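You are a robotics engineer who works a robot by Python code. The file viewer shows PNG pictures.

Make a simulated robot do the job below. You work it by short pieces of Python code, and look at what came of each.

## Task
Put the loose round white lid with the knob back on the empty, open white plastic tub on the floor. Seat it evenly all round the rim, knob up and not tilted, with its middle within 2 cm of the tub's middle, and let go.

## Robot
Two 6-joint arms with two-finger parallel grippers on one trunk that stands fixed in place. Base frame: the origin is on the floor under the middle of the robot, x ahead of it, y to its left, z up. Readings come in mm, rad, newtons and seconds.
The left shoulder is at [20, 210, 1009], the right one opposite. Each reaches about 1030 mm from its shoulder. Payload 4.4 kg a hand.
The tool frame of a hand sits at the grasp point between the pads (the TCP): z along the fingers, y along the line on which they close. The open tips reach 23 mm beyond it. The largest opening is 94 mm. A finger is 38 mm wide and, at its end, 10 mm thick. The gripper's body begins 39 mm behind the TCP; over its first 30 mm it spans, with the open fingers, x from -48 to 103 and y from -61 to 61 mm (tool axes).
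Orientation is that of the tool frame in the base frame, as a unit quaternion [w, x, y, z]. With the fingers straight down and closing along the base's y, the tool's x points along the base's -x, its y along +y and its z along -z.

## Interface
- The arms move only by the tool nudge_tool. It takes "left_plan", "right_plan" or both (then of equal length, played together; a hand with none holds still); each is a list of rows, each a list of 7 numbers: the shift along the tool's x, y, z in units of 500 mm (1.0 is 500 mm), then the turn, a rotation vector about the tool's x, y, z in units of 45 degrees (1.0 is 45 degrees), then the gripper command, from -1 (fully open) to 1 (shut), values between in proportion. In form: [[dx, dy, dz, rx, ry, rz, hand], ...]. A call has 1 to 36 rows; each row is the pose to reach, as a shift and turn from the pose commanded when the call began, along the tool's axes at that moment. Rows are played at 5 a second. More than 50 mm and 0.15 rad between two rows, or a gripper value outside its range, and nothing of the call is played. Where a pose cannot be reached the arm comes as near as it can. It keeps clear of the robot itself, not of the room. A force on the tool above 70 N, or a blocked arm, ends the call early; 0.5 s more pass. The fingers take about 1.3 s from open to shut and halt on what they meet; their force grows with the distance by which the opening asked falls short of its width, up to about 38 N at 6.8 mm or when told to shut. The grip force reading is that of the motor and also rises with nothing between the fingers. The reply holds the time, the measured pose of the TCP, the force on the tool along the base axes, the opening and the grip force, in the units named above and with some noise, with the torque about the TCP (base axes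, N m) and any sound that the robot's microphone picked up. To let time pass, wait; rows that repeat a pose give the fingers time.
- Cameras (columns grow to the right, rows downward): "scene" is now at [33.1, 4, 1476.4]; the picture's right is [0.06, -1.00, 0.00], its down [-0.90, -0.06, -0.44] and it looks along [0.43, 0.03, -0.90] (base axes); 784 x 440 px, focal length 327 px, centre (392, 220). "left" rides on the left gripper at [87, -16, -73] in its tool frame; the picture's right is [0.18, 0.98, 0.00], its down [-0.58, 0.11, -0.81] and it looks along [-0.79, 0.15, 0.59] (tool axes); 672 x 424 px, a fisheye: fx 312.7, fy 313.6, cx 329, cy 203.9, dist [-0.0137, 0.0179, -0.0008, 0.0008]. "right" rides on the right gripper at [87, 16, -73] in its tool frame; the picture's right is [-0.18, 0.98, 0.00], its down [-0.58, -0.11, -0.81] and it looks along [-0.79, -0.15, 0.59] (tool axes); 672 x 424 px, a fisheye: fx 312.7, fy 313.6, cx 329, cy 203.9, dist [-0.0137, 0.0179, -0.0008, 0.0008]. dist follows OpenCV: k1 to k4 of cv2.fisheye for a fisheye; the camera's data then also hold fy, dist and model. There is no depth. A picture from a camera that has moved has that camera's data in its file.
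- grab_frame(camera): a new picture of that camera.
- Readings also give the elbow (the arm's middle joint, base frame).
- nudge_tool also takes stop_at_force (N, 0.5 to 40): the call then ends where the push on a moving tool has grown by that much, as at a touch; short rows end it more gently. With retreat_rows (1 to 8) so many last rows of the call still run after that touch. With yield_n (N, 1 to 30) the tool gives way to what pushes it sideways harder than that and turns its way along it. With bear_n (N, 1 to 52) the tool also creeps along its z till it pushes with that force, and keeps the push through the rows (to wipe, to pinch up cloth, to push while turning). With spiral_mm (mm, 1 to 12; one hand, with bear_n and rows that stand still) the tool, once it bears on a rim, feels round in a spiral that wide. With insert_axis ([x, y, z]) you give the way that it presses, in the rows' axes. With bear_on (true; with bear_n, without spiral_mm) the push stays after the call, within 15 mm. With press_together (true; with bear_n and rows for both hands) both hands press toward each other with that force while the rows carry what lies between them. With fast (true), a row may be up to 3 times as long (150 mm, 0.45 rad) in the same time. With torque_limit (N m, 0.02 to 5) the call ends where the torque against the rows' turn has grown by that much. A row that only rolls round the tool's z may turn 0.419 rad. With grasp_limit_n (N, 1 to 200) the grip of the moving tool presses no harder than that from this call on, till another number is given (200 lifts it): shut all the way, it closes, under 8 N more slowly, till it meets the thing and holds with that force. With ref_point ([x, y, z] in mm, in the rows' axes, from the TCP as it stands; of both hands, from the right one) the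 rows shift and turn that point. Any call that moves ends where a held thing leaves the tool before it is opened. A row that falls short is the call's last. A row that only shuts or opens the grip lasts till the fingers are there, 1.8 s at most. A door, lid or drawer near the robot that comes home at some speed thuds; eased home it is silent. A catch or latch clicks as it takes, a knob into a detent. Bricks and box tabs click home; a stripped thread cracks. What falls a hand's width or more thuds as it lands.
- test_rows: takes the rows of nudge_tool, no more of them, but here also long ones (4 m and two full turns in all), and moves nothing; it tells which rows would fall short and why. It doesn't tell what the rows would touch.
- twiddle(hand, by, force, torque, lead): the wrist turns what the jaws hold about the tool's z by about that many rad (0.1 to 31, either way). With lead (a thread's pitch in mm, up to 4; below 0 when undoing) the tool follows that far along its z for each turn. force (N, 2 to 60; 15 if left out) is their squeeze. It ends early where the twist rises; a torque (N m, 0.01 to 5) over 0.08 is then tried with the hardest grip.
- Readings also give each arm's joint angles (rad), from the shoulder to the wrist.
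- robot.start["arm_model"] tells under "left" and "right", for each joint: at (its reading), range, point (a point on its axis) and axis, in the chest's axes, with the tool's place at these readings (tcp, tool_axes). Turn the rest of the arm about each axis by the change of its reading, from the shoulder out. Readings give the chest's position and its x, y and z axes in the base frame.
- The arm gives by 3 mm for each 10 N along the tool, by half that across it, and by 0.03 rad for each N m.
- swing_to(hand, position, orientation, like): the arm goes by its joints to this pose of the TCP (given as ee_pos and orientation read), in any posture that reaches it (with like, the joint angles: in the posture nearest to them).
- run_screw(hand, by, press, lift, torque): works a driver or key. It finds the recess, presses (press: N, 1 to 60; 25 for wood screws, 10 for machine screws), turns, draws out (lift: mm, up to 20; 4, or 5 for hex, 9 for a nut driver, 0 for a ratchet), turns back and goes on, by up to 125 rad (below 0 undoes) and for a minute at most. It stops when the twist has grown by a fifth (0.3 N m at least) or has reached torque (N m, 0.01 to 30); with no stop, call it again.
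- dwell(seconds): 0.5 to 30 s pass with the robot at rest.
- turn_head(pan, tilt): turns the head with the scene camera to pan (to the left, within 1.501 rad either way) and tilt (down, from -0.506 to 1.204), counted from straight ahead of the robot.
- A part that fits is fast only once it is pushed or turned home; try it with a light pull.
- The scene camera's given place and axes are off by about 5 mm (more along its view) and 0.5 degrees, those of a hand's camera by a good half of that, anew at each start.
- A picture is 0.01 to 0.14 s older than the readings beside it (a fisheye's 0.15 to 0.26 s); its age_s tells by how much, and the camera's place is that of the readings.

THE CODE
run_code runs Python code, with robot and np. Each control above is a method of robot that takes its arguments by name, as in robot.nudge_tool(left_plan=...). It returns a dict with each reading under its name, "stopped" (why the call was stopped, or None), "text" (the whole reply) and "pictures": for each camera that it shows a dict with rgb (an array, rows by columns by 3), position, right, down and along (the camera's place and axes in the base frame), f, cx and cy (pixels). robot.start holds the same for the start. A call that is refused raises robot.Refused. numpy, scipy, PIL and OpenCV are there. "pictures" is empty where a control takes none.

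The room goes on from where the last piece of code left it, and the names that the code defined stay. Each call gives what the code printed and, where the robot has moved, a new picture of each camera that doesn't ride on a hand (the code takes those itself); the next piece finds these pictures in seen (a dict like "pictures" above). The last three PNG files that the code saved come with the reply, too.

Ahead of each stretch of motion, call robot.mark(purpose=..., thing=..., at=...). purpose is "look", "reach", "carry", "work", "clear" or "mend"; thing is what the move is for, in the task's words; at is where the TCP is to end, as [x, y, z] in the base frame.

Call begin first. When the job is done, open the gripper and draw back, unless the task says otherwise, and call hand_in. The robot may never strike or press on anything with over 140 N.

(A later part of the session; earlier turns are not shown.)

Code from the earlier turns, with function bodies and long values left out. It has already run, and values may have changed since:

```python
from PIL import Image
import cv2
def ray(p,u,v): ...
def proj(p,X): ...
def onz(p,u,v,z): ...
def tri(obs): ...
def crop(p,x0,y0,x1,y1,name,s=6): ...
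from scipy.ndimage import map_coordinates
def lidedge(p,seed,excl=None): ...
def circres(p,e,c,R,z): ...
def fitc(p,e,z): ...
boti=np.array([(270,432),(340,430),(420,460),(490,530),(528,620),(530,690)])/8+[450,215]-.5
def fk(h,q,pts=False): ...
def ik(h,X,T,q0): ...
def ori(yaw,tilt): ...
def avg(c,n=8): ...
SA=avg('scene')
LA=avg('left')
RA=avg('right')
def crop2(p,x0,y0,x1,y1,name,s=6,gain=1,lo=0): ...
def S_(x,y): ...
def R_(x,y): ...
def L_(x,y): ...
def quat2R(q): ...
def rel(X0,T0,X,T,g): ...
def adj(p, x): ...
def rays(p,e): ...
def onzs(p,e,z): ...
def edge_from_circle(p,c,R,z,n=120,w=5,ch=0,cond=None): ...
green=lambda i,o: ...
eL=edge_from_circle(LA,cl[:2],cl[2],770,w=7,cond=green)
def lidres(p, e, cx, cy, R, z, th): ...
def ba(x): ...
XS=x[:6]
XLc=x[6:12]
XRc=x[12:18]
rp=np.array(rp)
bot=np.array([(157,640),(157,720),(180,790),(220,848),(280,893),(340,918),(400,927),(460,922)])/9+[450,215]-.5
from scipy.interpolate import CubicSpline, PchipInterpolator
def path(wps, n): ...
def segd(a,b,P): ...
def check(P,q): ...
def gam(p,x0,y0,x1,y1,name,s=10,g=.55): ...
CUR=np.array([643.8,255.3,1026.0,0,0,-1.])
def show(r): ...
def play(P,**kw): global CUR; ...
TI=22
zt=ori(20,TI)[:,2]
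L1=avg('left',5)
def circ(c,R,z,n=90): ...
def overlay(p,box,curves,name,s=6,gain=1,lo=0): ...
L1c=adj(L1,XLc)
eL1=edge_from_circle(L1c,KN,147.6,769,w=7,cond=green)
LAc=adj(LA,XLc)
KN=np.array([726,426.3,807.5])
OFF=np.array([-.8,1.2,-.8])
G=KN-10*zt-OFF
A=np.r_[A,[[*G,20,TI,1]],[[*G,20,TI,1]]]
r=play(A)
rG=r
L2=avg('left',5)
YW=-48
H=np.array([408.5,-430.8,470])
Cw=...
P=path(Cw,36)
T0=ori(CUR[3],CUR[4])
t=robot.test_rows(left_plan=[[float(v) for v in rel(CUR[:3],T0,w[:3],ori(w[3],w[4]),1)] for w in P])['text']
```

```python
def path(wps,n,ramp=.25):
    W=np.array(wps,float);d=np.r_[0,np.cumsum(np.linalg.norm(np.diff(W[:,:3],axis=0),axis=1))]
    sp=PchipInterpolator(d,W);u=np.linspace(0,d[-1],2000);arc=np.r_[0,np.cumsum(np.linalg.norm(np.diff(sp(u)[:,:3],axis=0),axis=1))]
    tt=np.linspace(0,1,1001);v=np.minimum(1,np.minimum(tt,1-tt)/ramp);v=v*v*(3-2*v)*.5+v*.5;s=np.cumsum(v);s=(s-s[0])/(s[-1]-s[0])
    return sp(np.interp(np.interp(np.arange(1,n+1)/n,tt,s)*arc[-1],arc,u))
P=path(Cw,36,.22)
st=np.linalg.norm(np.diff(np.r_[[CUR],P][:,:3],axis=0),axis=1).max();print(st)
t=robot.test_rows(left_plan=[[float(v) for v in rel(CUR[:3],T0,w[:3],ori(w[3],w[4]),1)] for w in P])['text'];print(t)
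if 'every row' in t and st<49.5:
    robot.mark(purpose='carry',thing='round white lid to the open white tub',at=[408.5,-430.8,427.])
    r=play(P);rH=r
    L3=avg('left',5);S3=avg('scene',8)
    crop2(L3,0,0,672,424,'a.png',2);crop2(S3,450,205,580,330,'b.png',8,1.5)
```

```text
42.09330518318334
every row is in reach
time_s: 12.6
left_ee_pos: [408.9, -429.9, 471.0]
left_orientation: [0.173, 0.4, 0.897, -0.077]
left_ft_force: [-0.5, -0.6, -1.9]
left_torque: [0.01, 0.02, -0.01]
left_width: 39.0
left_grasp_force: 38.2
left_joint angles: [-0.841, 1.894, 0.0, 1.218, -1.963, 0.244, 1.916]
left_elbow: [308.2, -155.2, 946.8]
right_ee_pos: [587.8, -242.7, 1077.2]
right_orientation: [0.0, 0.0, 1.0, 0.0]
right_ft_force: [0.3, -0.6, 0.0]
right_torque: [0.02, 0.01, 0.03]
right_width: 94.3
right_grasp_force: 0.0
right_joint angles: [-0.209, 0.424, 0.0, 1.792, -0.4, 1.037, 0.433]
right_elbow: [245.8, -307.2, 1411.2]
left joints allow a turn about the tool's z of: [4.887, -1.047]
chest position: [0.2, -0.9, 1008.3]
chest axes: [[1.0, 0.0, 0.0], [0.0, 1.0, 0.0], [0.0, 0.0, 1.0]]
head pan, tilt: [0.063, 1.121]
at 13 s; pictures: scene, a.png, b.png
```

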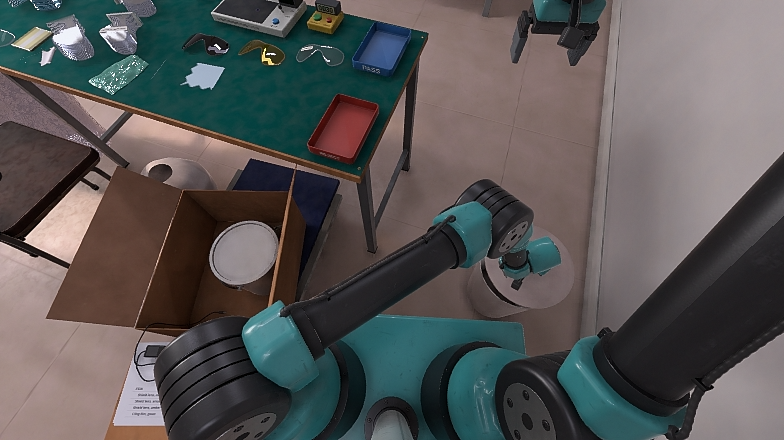

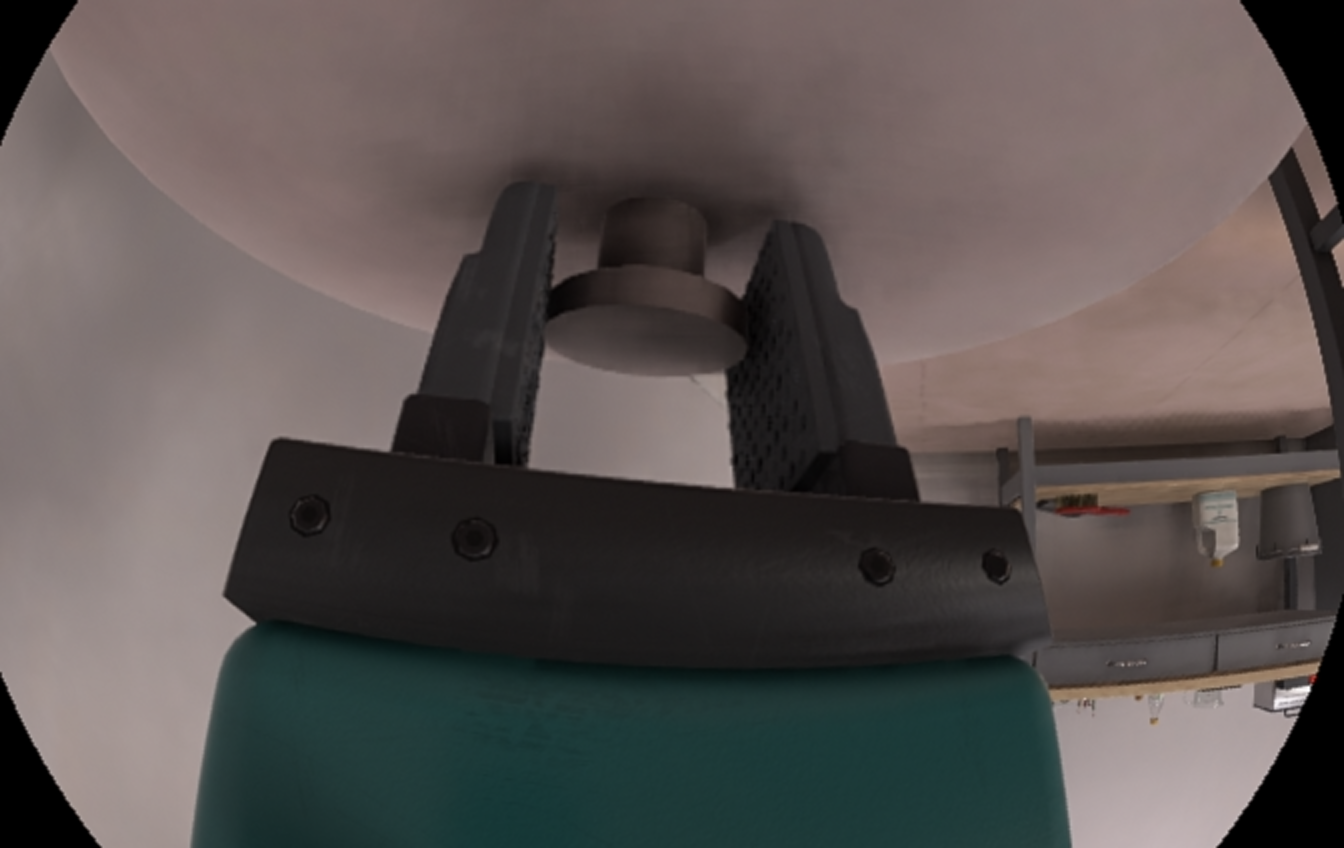

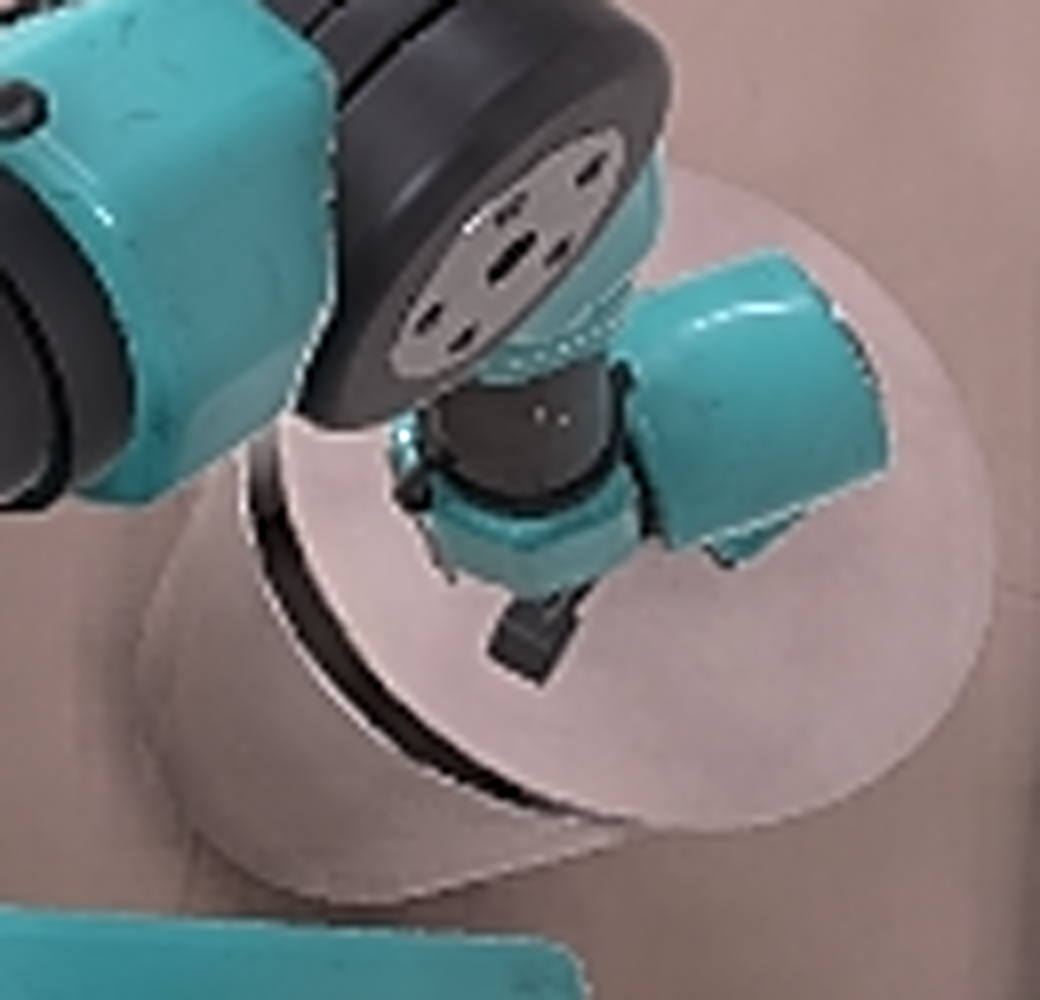

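```python
L2c=adj(L2,XLc);e2=edge_from_circle(L2c,KN,148,767.5,w=7,cond=green)
for z in [766,767,768,769,770]:print(z,fitc(L2c,e2,z))
TG=quat2R(rG['left_orientation']);XG=np.array(rG['left_ee_pos'])
print('lid in tool',TG.T@(np.array([726.3,425.5,768])-XG),'normal',TG.T@[0,0,1])
lt=TG.T@(np.array([726.3,425.5,768])-XG);lt[1]=0
TH=quat2R(rH['left_orientation']);XH=np.array(rH['left_ee_pos']);LH=XH+TH@lt;print('lid now',LH,'normal',TH@TG.T@[0,0,1])
S3c=adj(S3,XS)
overlay(S3c,(450,205,580,330),[circ(LH,148,LH[2]),circ(LH,148,LH[2]-6),circ((411.5,-432.7),140.3,370),circ((411,-434),112,0)],'a.png',8,1.5)
def edge_grad(p,c,R,z,angs,w=2.5):
    im=p['f32'];out=[]
    for a in np.radians(angs):
        d3=np.array([np.cos(a),np.sin(a),0]);t3=np.array([-d3[1],d3[0],0]);X=np.array([c[0],c[1],z])+R*d3
        q=proj(p,X)[0];t=proj(p,X+t3)[0]-q;t/=np.linalg.norm(t);d=np.array([t[1],-t[0]])
        ts=np.arange(-w,w+.01,.1)
        pr=np.mean([[map_coordinates(im[...,k],[q[1]+ts*d[1]+o*t[1],q[0]+ts*d[0]+o*t[0]],order=3) for k in range(3)] for o in(-1,0,1)],0)
        gr=np.linalg.norm(np.gradient(pr,axis=1),axis=0);out.append(q+ts[gr.argmax()]*d)
    return np.array(out)
ef=edge_grad(S3c,LH,148,LH[2],np.arange(-140,-12,4));en=edge_grad(S3c,LH,148,LH[2]-4,np.arange(-280,-140,4))
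print(fitc(S3c,ef,LH[2]),fitc(S3c,en,LH[2]),fitc(S3c,np.r_[ef,en],LH[2]),fitc(S3c,np.r_[ef,en],LH[2]-2))
```

```text
766 (array([731.3, 425.7, 149.6]), np.float64(1.49))
767 (array([730. , 425.1, 147.9]), np.float64(1.47))
768 (array([728.8, 424.5, 146.1]), np.float64(1.45))
769 (array([727.5, 423.8, 144.4]), np.float64(1.43))
770 (array([726.3, 423.2, 142.7]), np.float64(1.42))
lid in tool [15.664  0.814 48.258] normal [-0.378 -0.003 -0.926]
lid now [ 411.183 -432.421  420.378] normal [ 0.002 -0.007  1.   ]
(array([ 412.2, -442.7,  146.6]), np.float64(1.91)) (array([ 424.8, -440.8,  162.9]), np.float64(4.79)) (array([ 412.3, -433.9,  153.5]), np.float64(3.93)) (array([ 413. , -434.7,  153.8]), np.float64(3.94))
at 13 s; pictures: a.png
```

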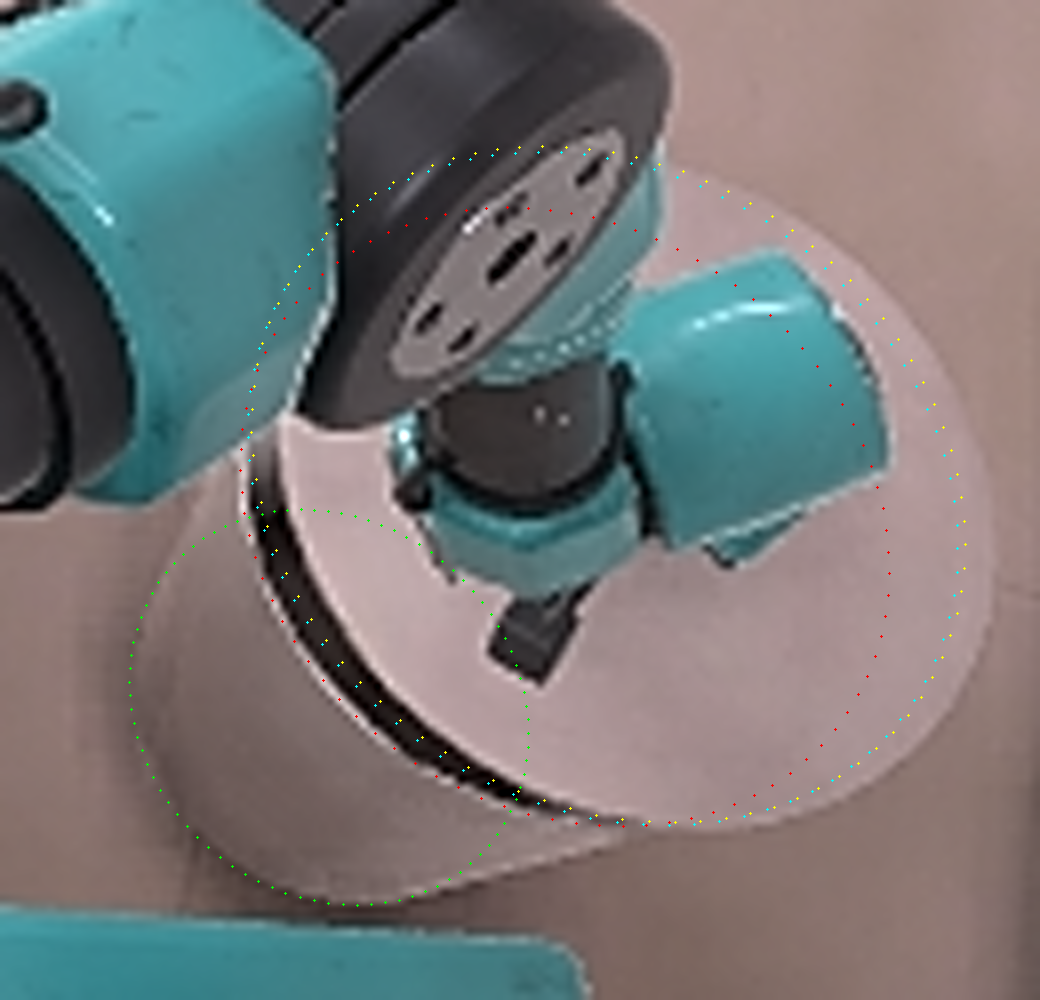

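```python
def shift(a,b,box):
    x0,y0,x1,y1=box;A=a['f32'].mean(2)[y0:y1,x0:x1].astype(np.float32);B=b['f32'].mean(2)[y0:y1,x0:x1].astype(np.float32)
    w=np.eye(2,3,dtype=np.float32);_,w=cv2.findTransformECC(A,B,w,cv2.MOTION_TRANSLATION);return w[:,2]
for box in [(312,90,400,190),(350,15,435,85),(500,0,610,75),(355,200,420,262),(205,215,290,300)]:print(box,shift(SA,S3,box))
print({k:S3[k] for k in('position','right','down','along')})
ef=edge_grad(S3c,(412.5,-443),148,LH[2],np.arange(-160,-8,3),1.5);en=edge_grad(S3c,(412.5,-443),147,LH[2],np.arange(-275,-185,3),1.5)
for nm,cam in(('raw',S3),('adj',S3c)):
    print(nm,fitc(cam,ef,LH[2]),fitc(cam,en,LH[2]),fitc(cam,np.r_[ef,en],LH[2]))
    for z in (360,370,380):print('   rim',z,fitc(cam,rp,z))
    print('   bottom',fitc(cam,np.r_[bot,boti],2))
a=np.ascontiguousarray(crop2(S3,450,205,580,330,None,8,1.5))
for e,col in((ef,(255,255,0)),(en,(0,255,255)),(rp,(255,0,0)),(bot,(0,255,0))):
    for u,v in e:cv2.circle(a,(int(round((u+.5-450)*8)),int(round((v+.5-205)*8))),2,col,-1)
Image.fromarray(a).save('a.png')
crop2(S3,0,0,784,440,'b.png',2,1.4)
```

```text
(312, 90, 400, 190) [ 0.037 -0.004]
(350, 15, 435, 85) [0.022 0.009]
(500, 0, 610, 75) [0.089 0.071]
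(355, 200, 420, 262) [-0.015 -3.682]
(205, 215, 290, 300) [-0.014  0.007]
{'position': array([  33.1,    3.9, 1476.4]), 'right': array([ 0.063, -0.998,  0.   ]), 'down': array([-0.898, -0.057, -0.436]), 'along': array([ 0.435,  0.028, -0.9  ])}
raw (array([ 410.6, -432.9,  148.7]), np.float64(1.29)) (array([ 409.1, -431.7,  146.1]), np.float64(0.46)) (array([ 410.6, -433.5,  148.3]), np.float64(1.11))
   rim 360 (array([ 416.3, -425.3,  141.6]), np.float64(1.27))
   rim 370 (array([ 412.8, -421.5,  140.4]), np.float64(1.26))
   rim 380 (array([ 409.4, -417.6,  139.1]), np.float64(1.24))
   bottom (array([ 412.3, -421.1,  112. ]), np.float64(1.01))
adj (array([ 409.6, -444.7,  148. ]), np.float64(1.28)) (array([ 407.6, -441.5,  145.3]), np.float64(0.45)) (array([ 409.6, -444.2,  148.4]), np.float64(1.06))
   rim 360 (array([ 415. , -436.8,  141.6]), np.float64(1.18))
   rim 370 (array([ 411.6, -432.8,  140.3]), np.float64(1.17))
   rim 380 (array([ 408.2, -428.8,  139. ]), np.float64(1.16))
   bottom (array([ 410.7, -436.1,  112. ]), np.float64(0.93))
at 13 s; pictures: a.png, b.png
```

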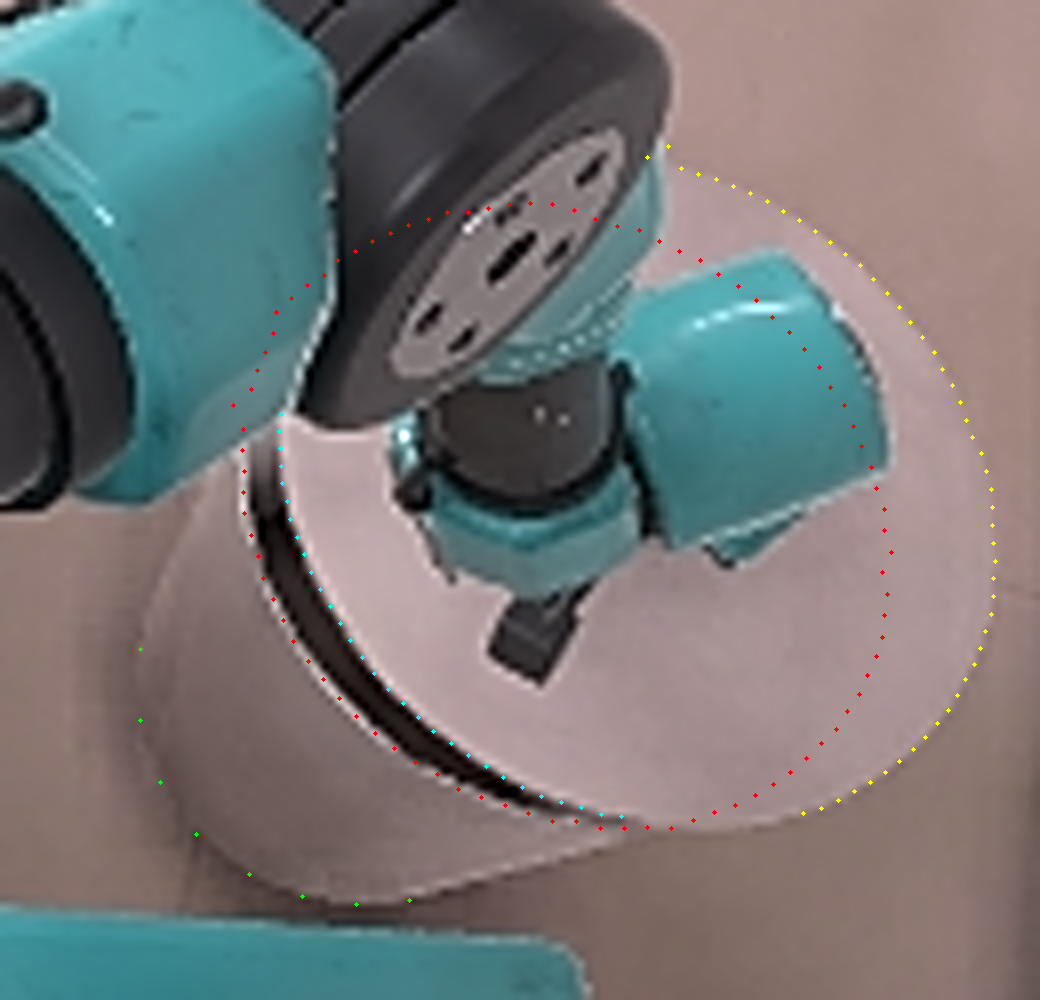

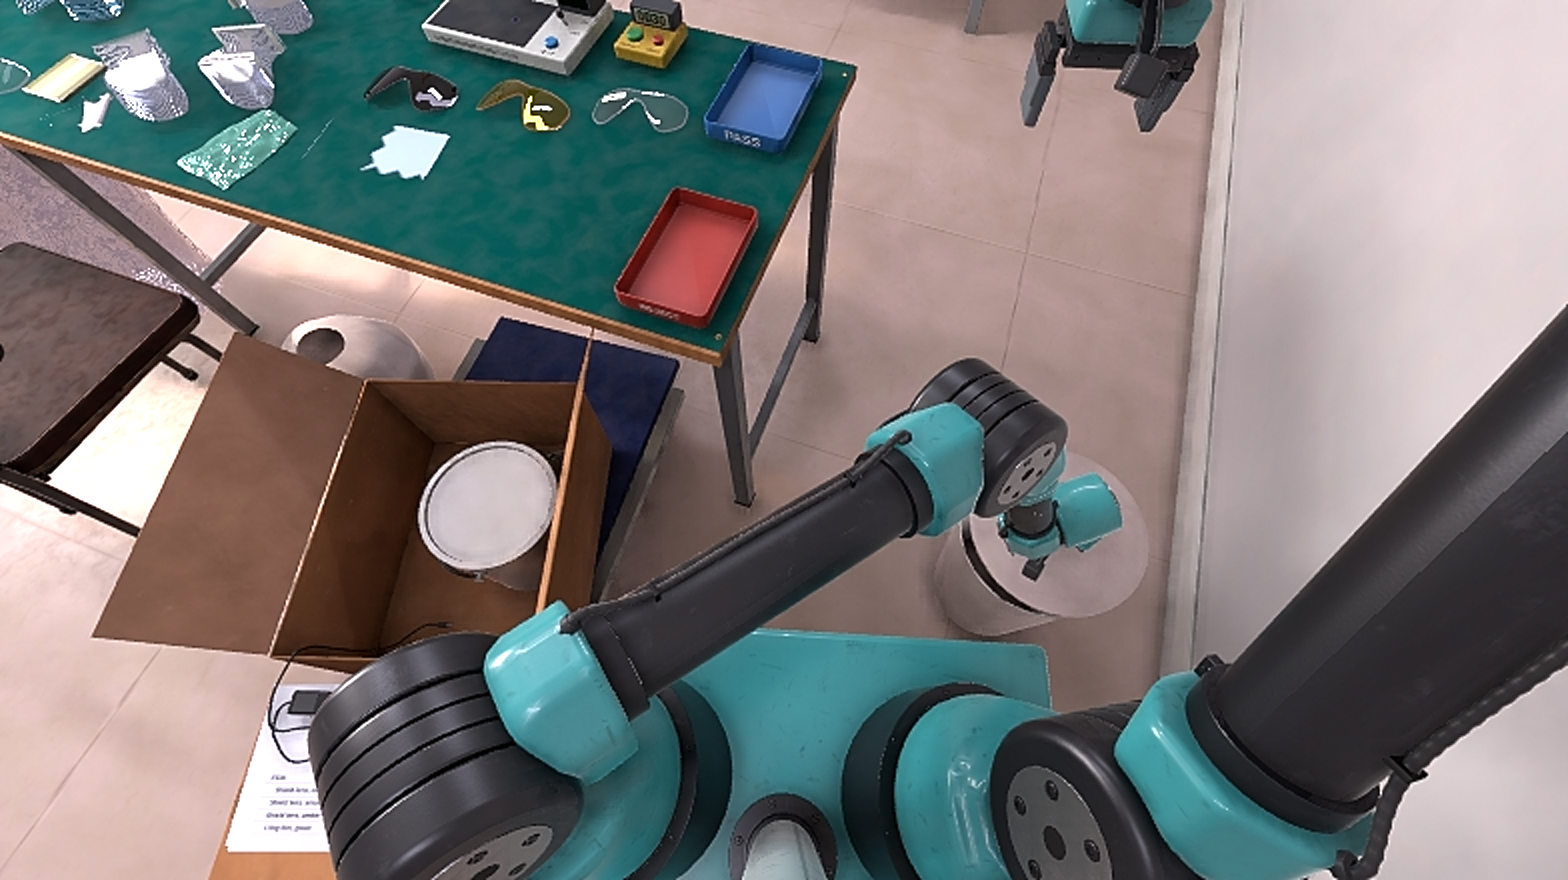

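```python
tx,ty=410.5,-419.5
P=[]
for z,f in [(467,.2),(463,.45),(459,.7),(455,.9),(451,1)]:
    P.append([H[0]+f*(tx-H[0]),H[1]+f*(ty-H[1]),z,YW,TI,1])
for z in np.arange(448,413,-2.):P.append([tx,ty,z,YW,TI,1])
robot.mark(purpose='carry',thing='round white lid onto the rim of the tub',at=[tx,ty,426.])
r=play(np.array(P),stop_at_force=5);r4=r
L4=avg('left',5);S4=avg('scene',8)
crop2(L4,0,0,672,424,'a.png',2);crop2(S4,450,205,580,330,'b.png',8,1.5)
```

```text
time_s: 17.9
left_ee_pos: [410.7, -418.7, 415.5]
left_orientation: [0.173, 0.4, 0.897, -0.077]
left_ft_force: [-0.1, -0.1, -1.2]
left_torque: [0.0, 0.0, -0.01]
left_width: 39.0
left_grasp_force: 37.9
left_joint angles: [-0.803, 2.009, 0.0, 1.093, -1.963, 0.239, 1.878]
left_elbow: [301.6, -144.5, 886.2]
right_ee_pos: [587.8, -242.7, 1077.2]
right_orientation: [0.0, 0.0, 1.0, 0.0]
right_ft_force: [0.2, 0.6, 0.5]
right_torque: [0.01, 0.01, 0.03]
right_width: 94.3
right_grasp_force: 0.1
right_joint angles: [-0.209, 0.424, 0.0, 1.792, -0.4, 1.037, 0.433]
right_elbow: [245.8, -307.2, 1411.2]
left joints allow a turn about the tool's z of: [4.887, -1.047]
chest position: [0.2, -0.9, 1008.3]
chest axes: [[1.0, 0.0, 0.0], [0.0, 1.0, 0.0], [0.0, 0.0, 1.0]]
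head pan, tilt: [0.063, 1.121]
stopped in row 23 (left hand): the force on the tool changed by as much as was asked; the commanded pose now lies on the row's line, as far along as the tool got
at 18 s; pictures: scene, a.png, b.png
```

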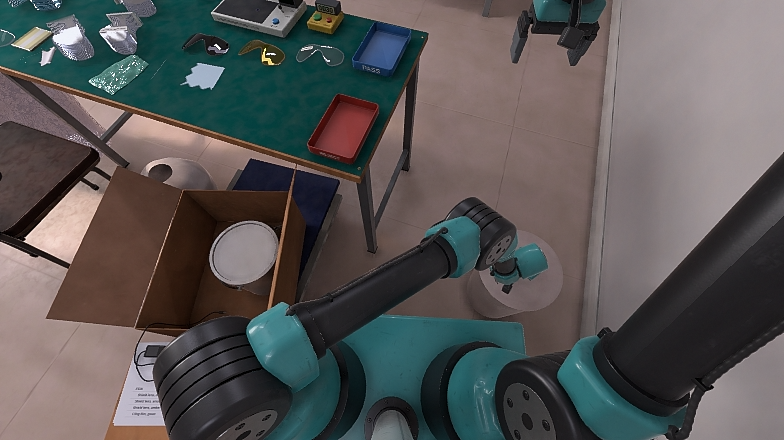

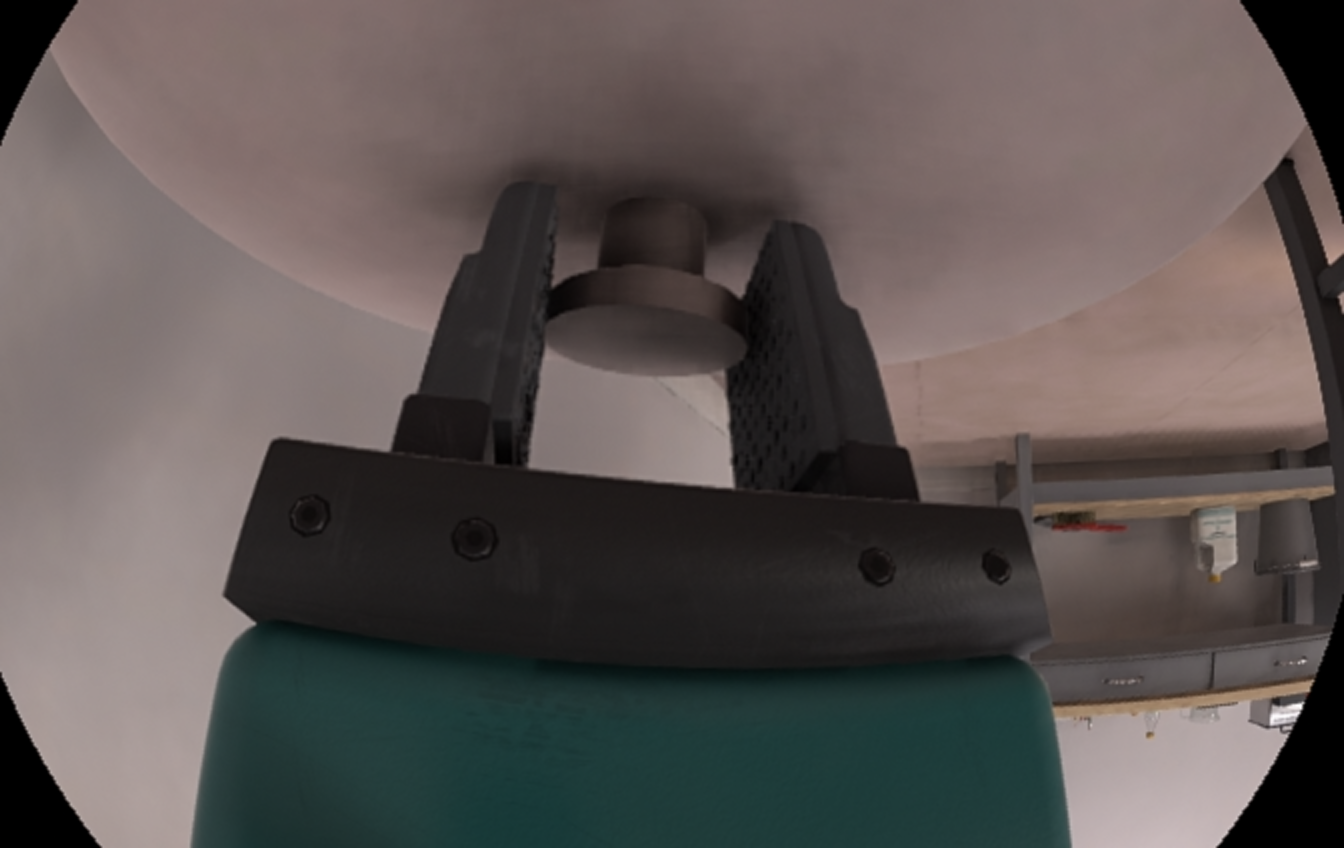

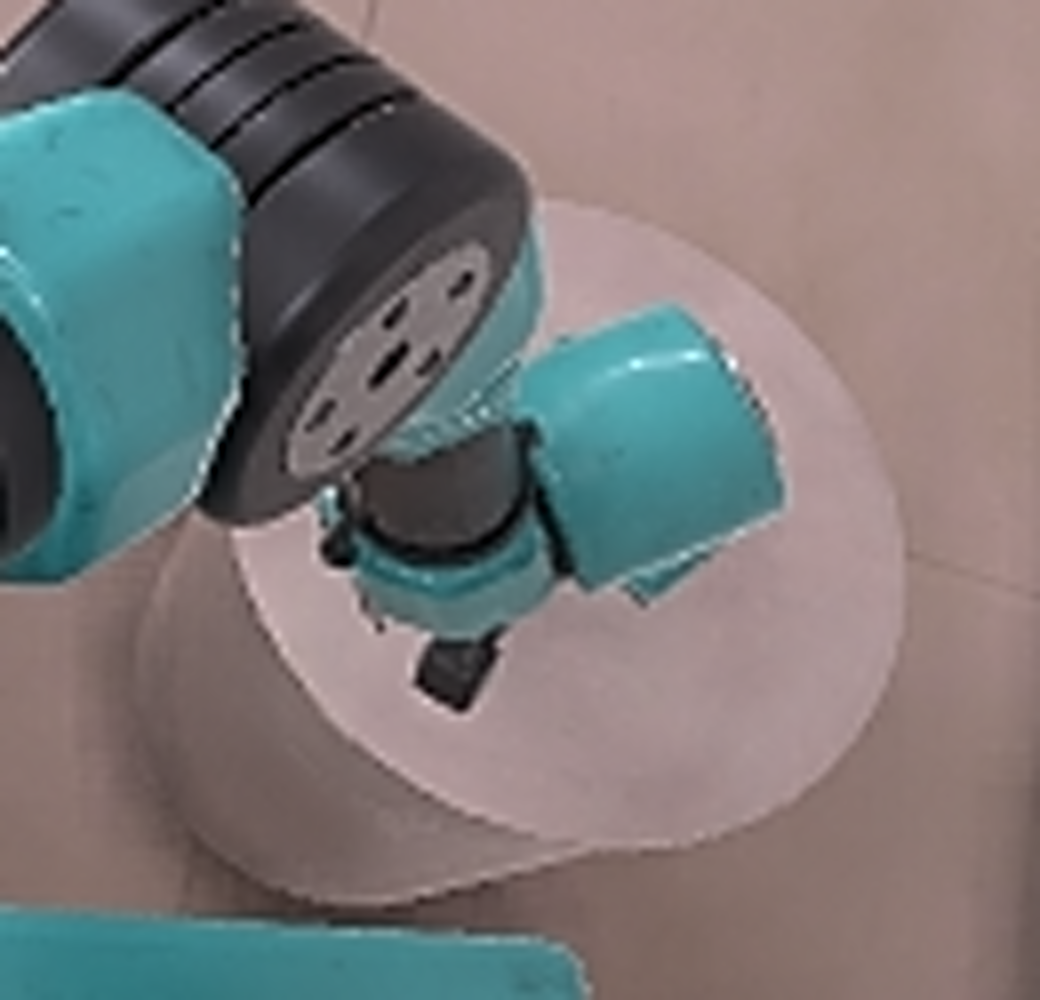

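```python
T4=quat2R(r4['left_orientation']);X4=np.array(r4['left_ee_pos']);L4p=X4+T4@lt;print(L4p)
ef4=edge_grad(S4,L4p,148,L4p[2],np.arange(-160,0,3),1.5);en4=edge_grad(S4,L4p,148,L4p[2],np.arange(-255,-175,3),1.5)
print('lid',fitc(S4,np.r_[ef4,en4],L4p[2]-2))
for z in (347,355,360,365):print('rim',z,fitc(S4,rp,z))
print('tub foot shift',shift(SA,S4,(462,292,500,319)))
a=np.ascontiguousarray(crop2(S4,450,205,580,330,None,8,1.5))
for e,col in((ef4,(255,255,0)),(en4,(0,255,255)),(rp,(255,0,0)),(bot,(0,255,0))):
    for u,v in e:cv2.circle(a,(int(round((u+.5-450)*8)),int(round((v+.5-205)*8))),2,col,-1)
Image.fromarray(a).save('a.png')
```

```text
[ 412.983 -421.221  364.878]
lid (array([ 413. , -424.1,  148. ]), np.float64(1.11))
rim 347 (array([ 420.7, -430.3,  143.3]), np.float64(1.28))
rim 355 (array([ 418. , -427.2,  142.3]), np.float64(1.27))
rim 360 (array([ 416.2, -425.3,  141.6]), np.float64(1.27))
rim 365 (array([ 414.5, -423.4,  141. ]), np.float64(1.26))
tub foot shift [3.815 9.695]
at 18 s; pictures: a.png
```

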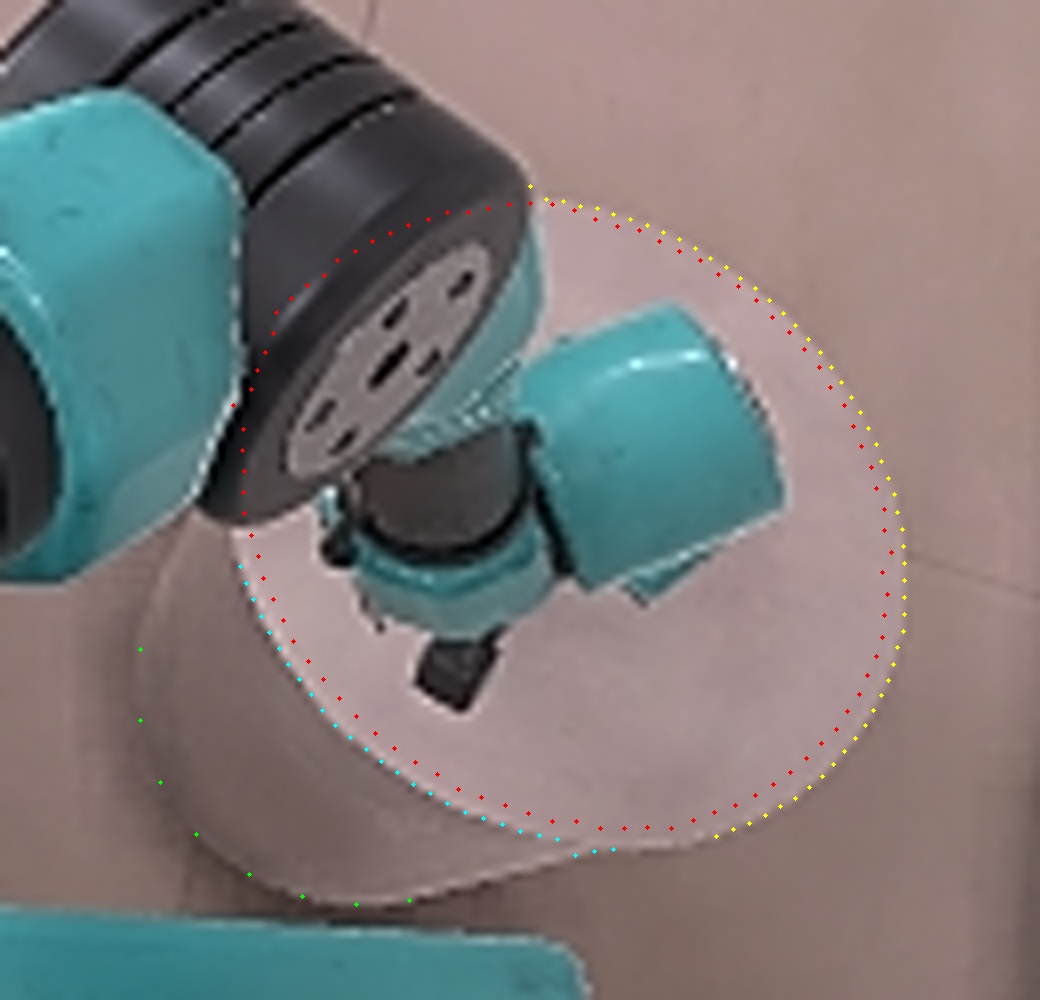

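```python
CUR=np.array([tx,ty,414.7,YW,TI,1.])
P=np.array([[tx+a,ty,z,YW,TI,1] for a,z in [(.5,413.5),(1,412.3),(1,411.2),(1,410.3),(1,410.3),(1,410.3)]])
robot.mark(purpose='work',thing='press the lid home on the tub',at=[tx+1,ty,413.])
r=play(P,stop_at_force=20);r5=r
L5=avg('left',5);S5=avg('scene',8)
crop2(L5,0,0,672,424,'a.png',2);crop2(S5,450,205,580,330,'b.png',8,1.5)
Image.fromarray(np.clip(128+4*(L5['f32']-L4['f32']),0,255).astype(np.uint8)).resize((1344,848)).save('c.png')
```

```text
time_s: 19.3
left_ee_pos: [412.5, -420.3, 414.3]
left_orientation: [0.174, 0.401, 0.896, -0.079]
left_ft_force: [1.9, -0.9, 3.4]
left_mean force: [1.41, -0.26, 4.2]
left_torque: [0.02, -0.16, 0.07]
left_width: 39.0
left_grasp_force: 37.5
left_joint angles: [-0.801, 2.018, 0.0, 1.077, -1.958, 0.236, 1.871]
left_elbow: [299.7, -143.6, 884.0]
right_ee_pos: [587.8, -242.6, 1077.3]
right_orientation: [0.0, 0.0, 1.0, 0.0]
right_ft_force: [0.1, -0.2, 0.7]
right_mean force: [0.06, -0.28, 0.26]
right_torque: [-0.01, -0.02, 0.02]
right_width: 94.3
right_grasp_force: 0.1
right_joint angles: [-0.209, 0.424, 0.0, 1.792, -0.4, 1.037, 0.433]
right_elbow: [245.8, -307.2, 1411.2]
left joints allow a turn about the tool's z of: [4.887, -1.047]
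chest position: [0.2, -0.9, 1008.3]
chest axes: [[1.0, 0.0, 0.0], [0.0, 1.0, 0.0], [0.0, 0.0, 1.0]]
head pan, tilt: [0.063, 1.121]
at 19 s; pictures: scene, a.png, b.png, c.png
```

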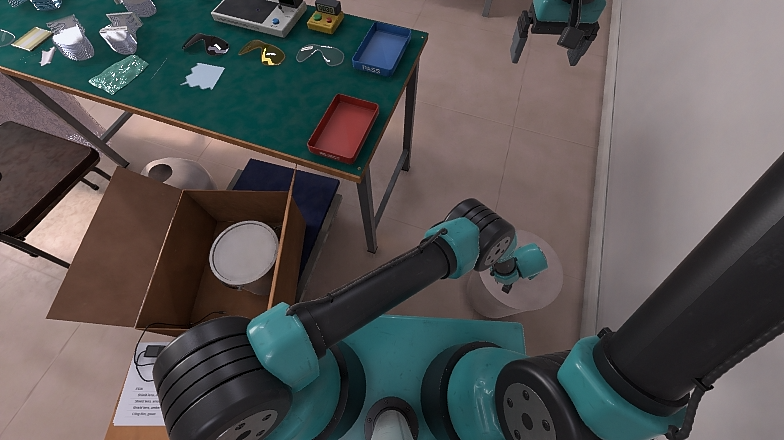

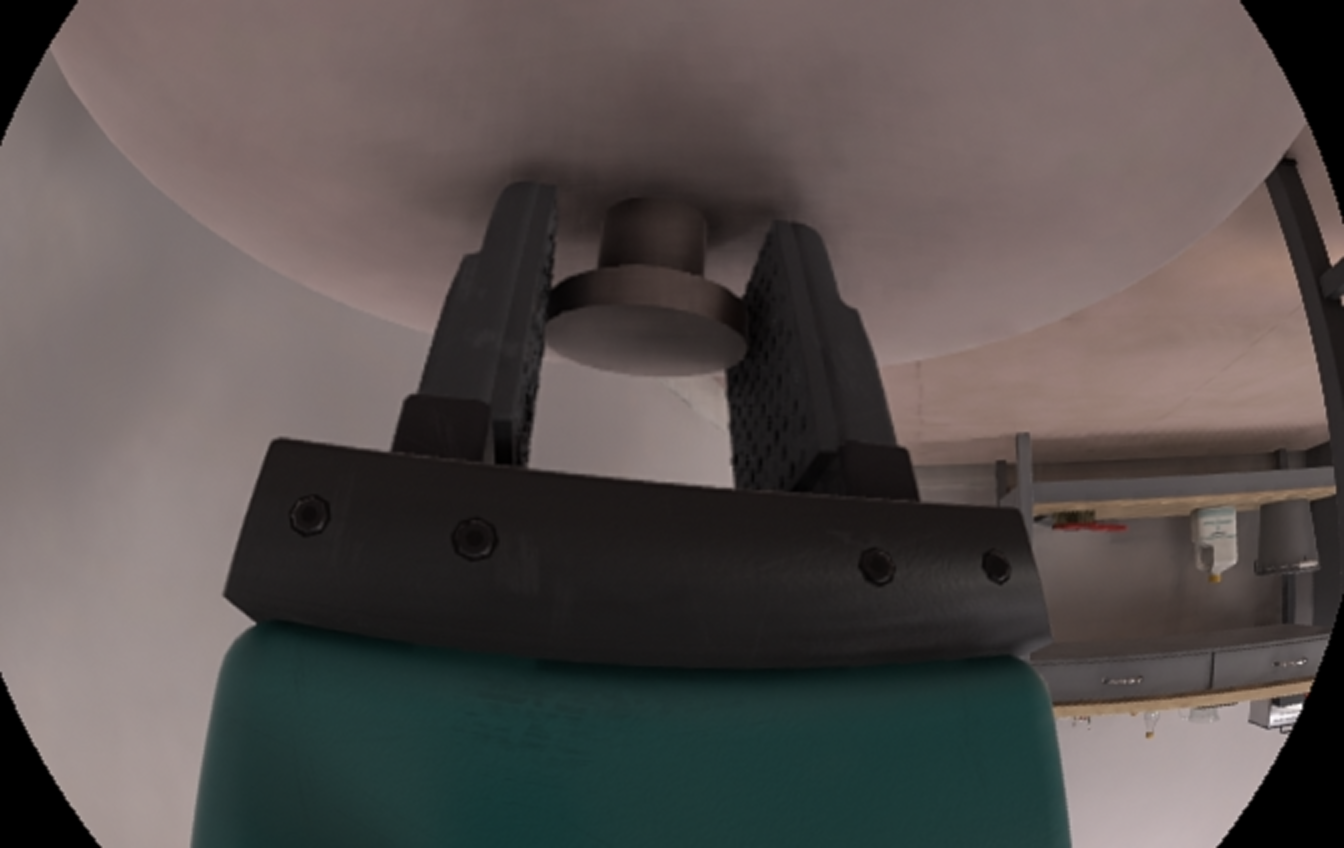

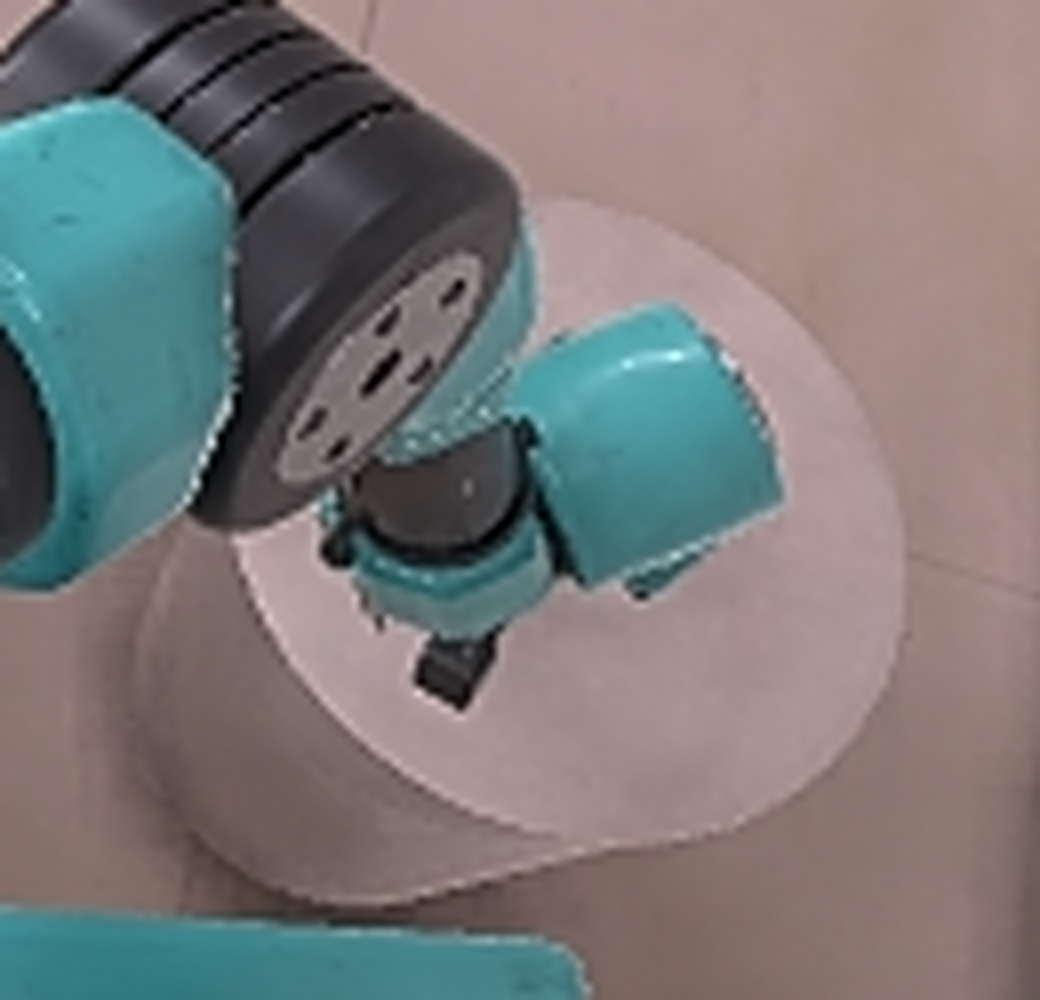

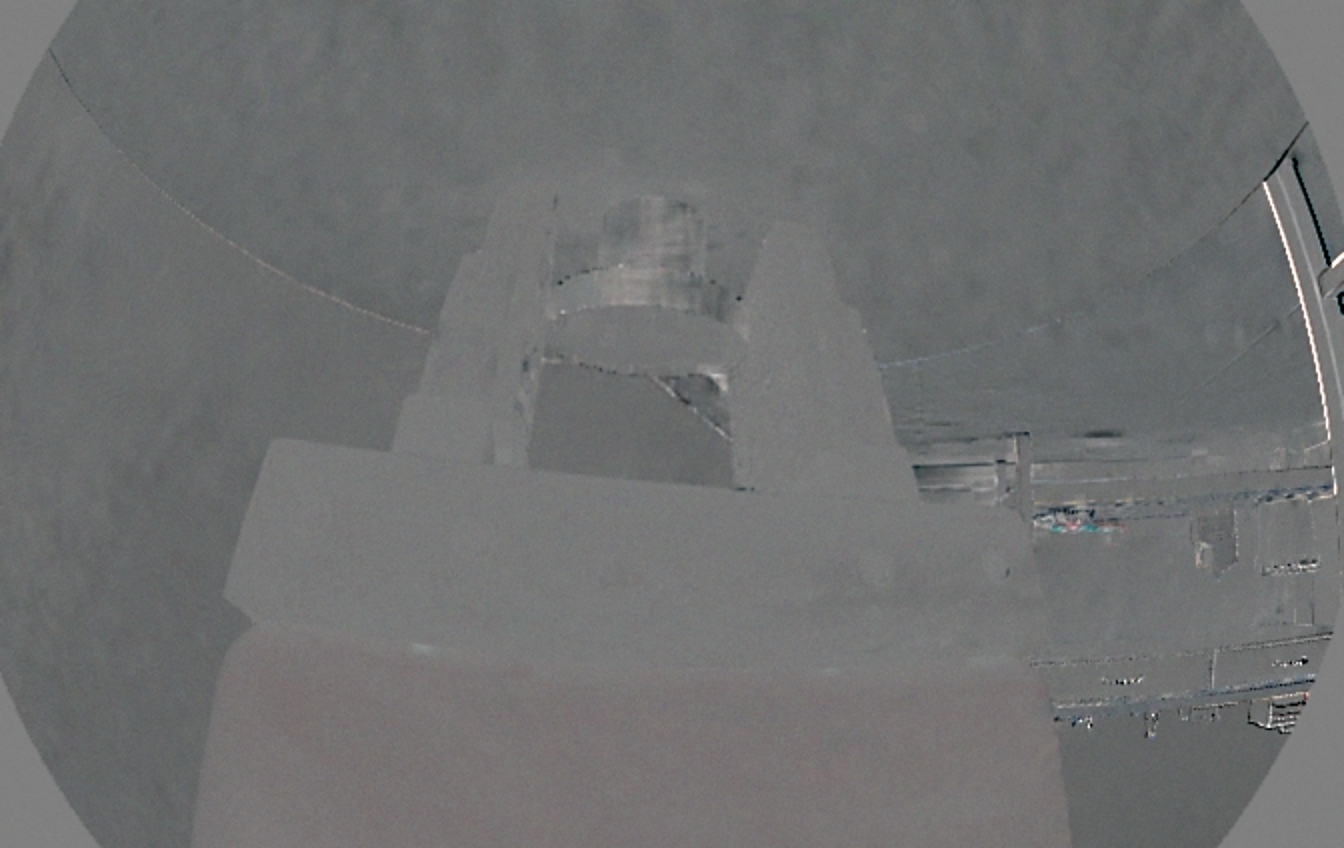

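```python
# table height by plane sweep of the mat's texture between hand-camera views
def ortho(p,xs,ys,z):
    X,Y=np.meshgrid(xs,ys,indexing='ij');uv=proj(p,np.c_[X.ravel(),Y.ravel(),np.full(X.size,z)])
    return np.stack([map_coordinates(p['f32'][...,k],[uv[:,1],uv[:,0]],order=1).reshape(X.shape) for k in range(3)],-1)
RAc=adj(RA,XRc)
xs=np.arange(780,960,1.);ys=np.arange(570,700,1.)
for z in range(744,766,2):
    a=ortho(LAc,xs,ys,z);b=ortho(L1c,xs,ys,z)
    ok=lambda m:cv2.erode(((m[...,1]>m[...,0]+6)).astype(np.uint8),np.ones((7,7)))>0
    m=ok(a)&ok(b)
    x2=np.arange(790,860,1.);y2=np.arange(90,250,1.)
    c=ortho(LAc,x2,y2,z)[...,1];d=ortho(RAc,x2,y2,z)[...,1]
    hp=lambda m:cv2.GaussianBlur(m,(0,0),2)-cv2.GaussianBlur(m,(0,0),8)
    print(z,round(np.corrcoef(a[m][:,0],b[m][:,0])[0,1],3),round(np.corrcoef(hp(c).ravel(),hp(d).ravel())[0,1],3))
a=[crop2(p,455,245,535,325,None,10,4,55) for p in (SA,S5)]
Image.fromarray(np.hstack(a)).save('a.png')
overlay(RAc,(605,35,672,145),[circ((725.1,427.8),148,769,300),circ((725.1,427.8),148,763,300),circ((725.1,427.8),140,751,300)],'b.png',10,1.6)
```

```text
744 0.96 0.142
746 0.968 0.2
748 0.958 0.249
750 0.933 0.268
752 0.903 0.257
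754 0.886 0.22
756 0.886 0.168
758 0.89 0.142
760 0.89 0.142
762 0.899 0.137
764 0.909 0.131
at 19 s; pictures: a.png, b.png
```

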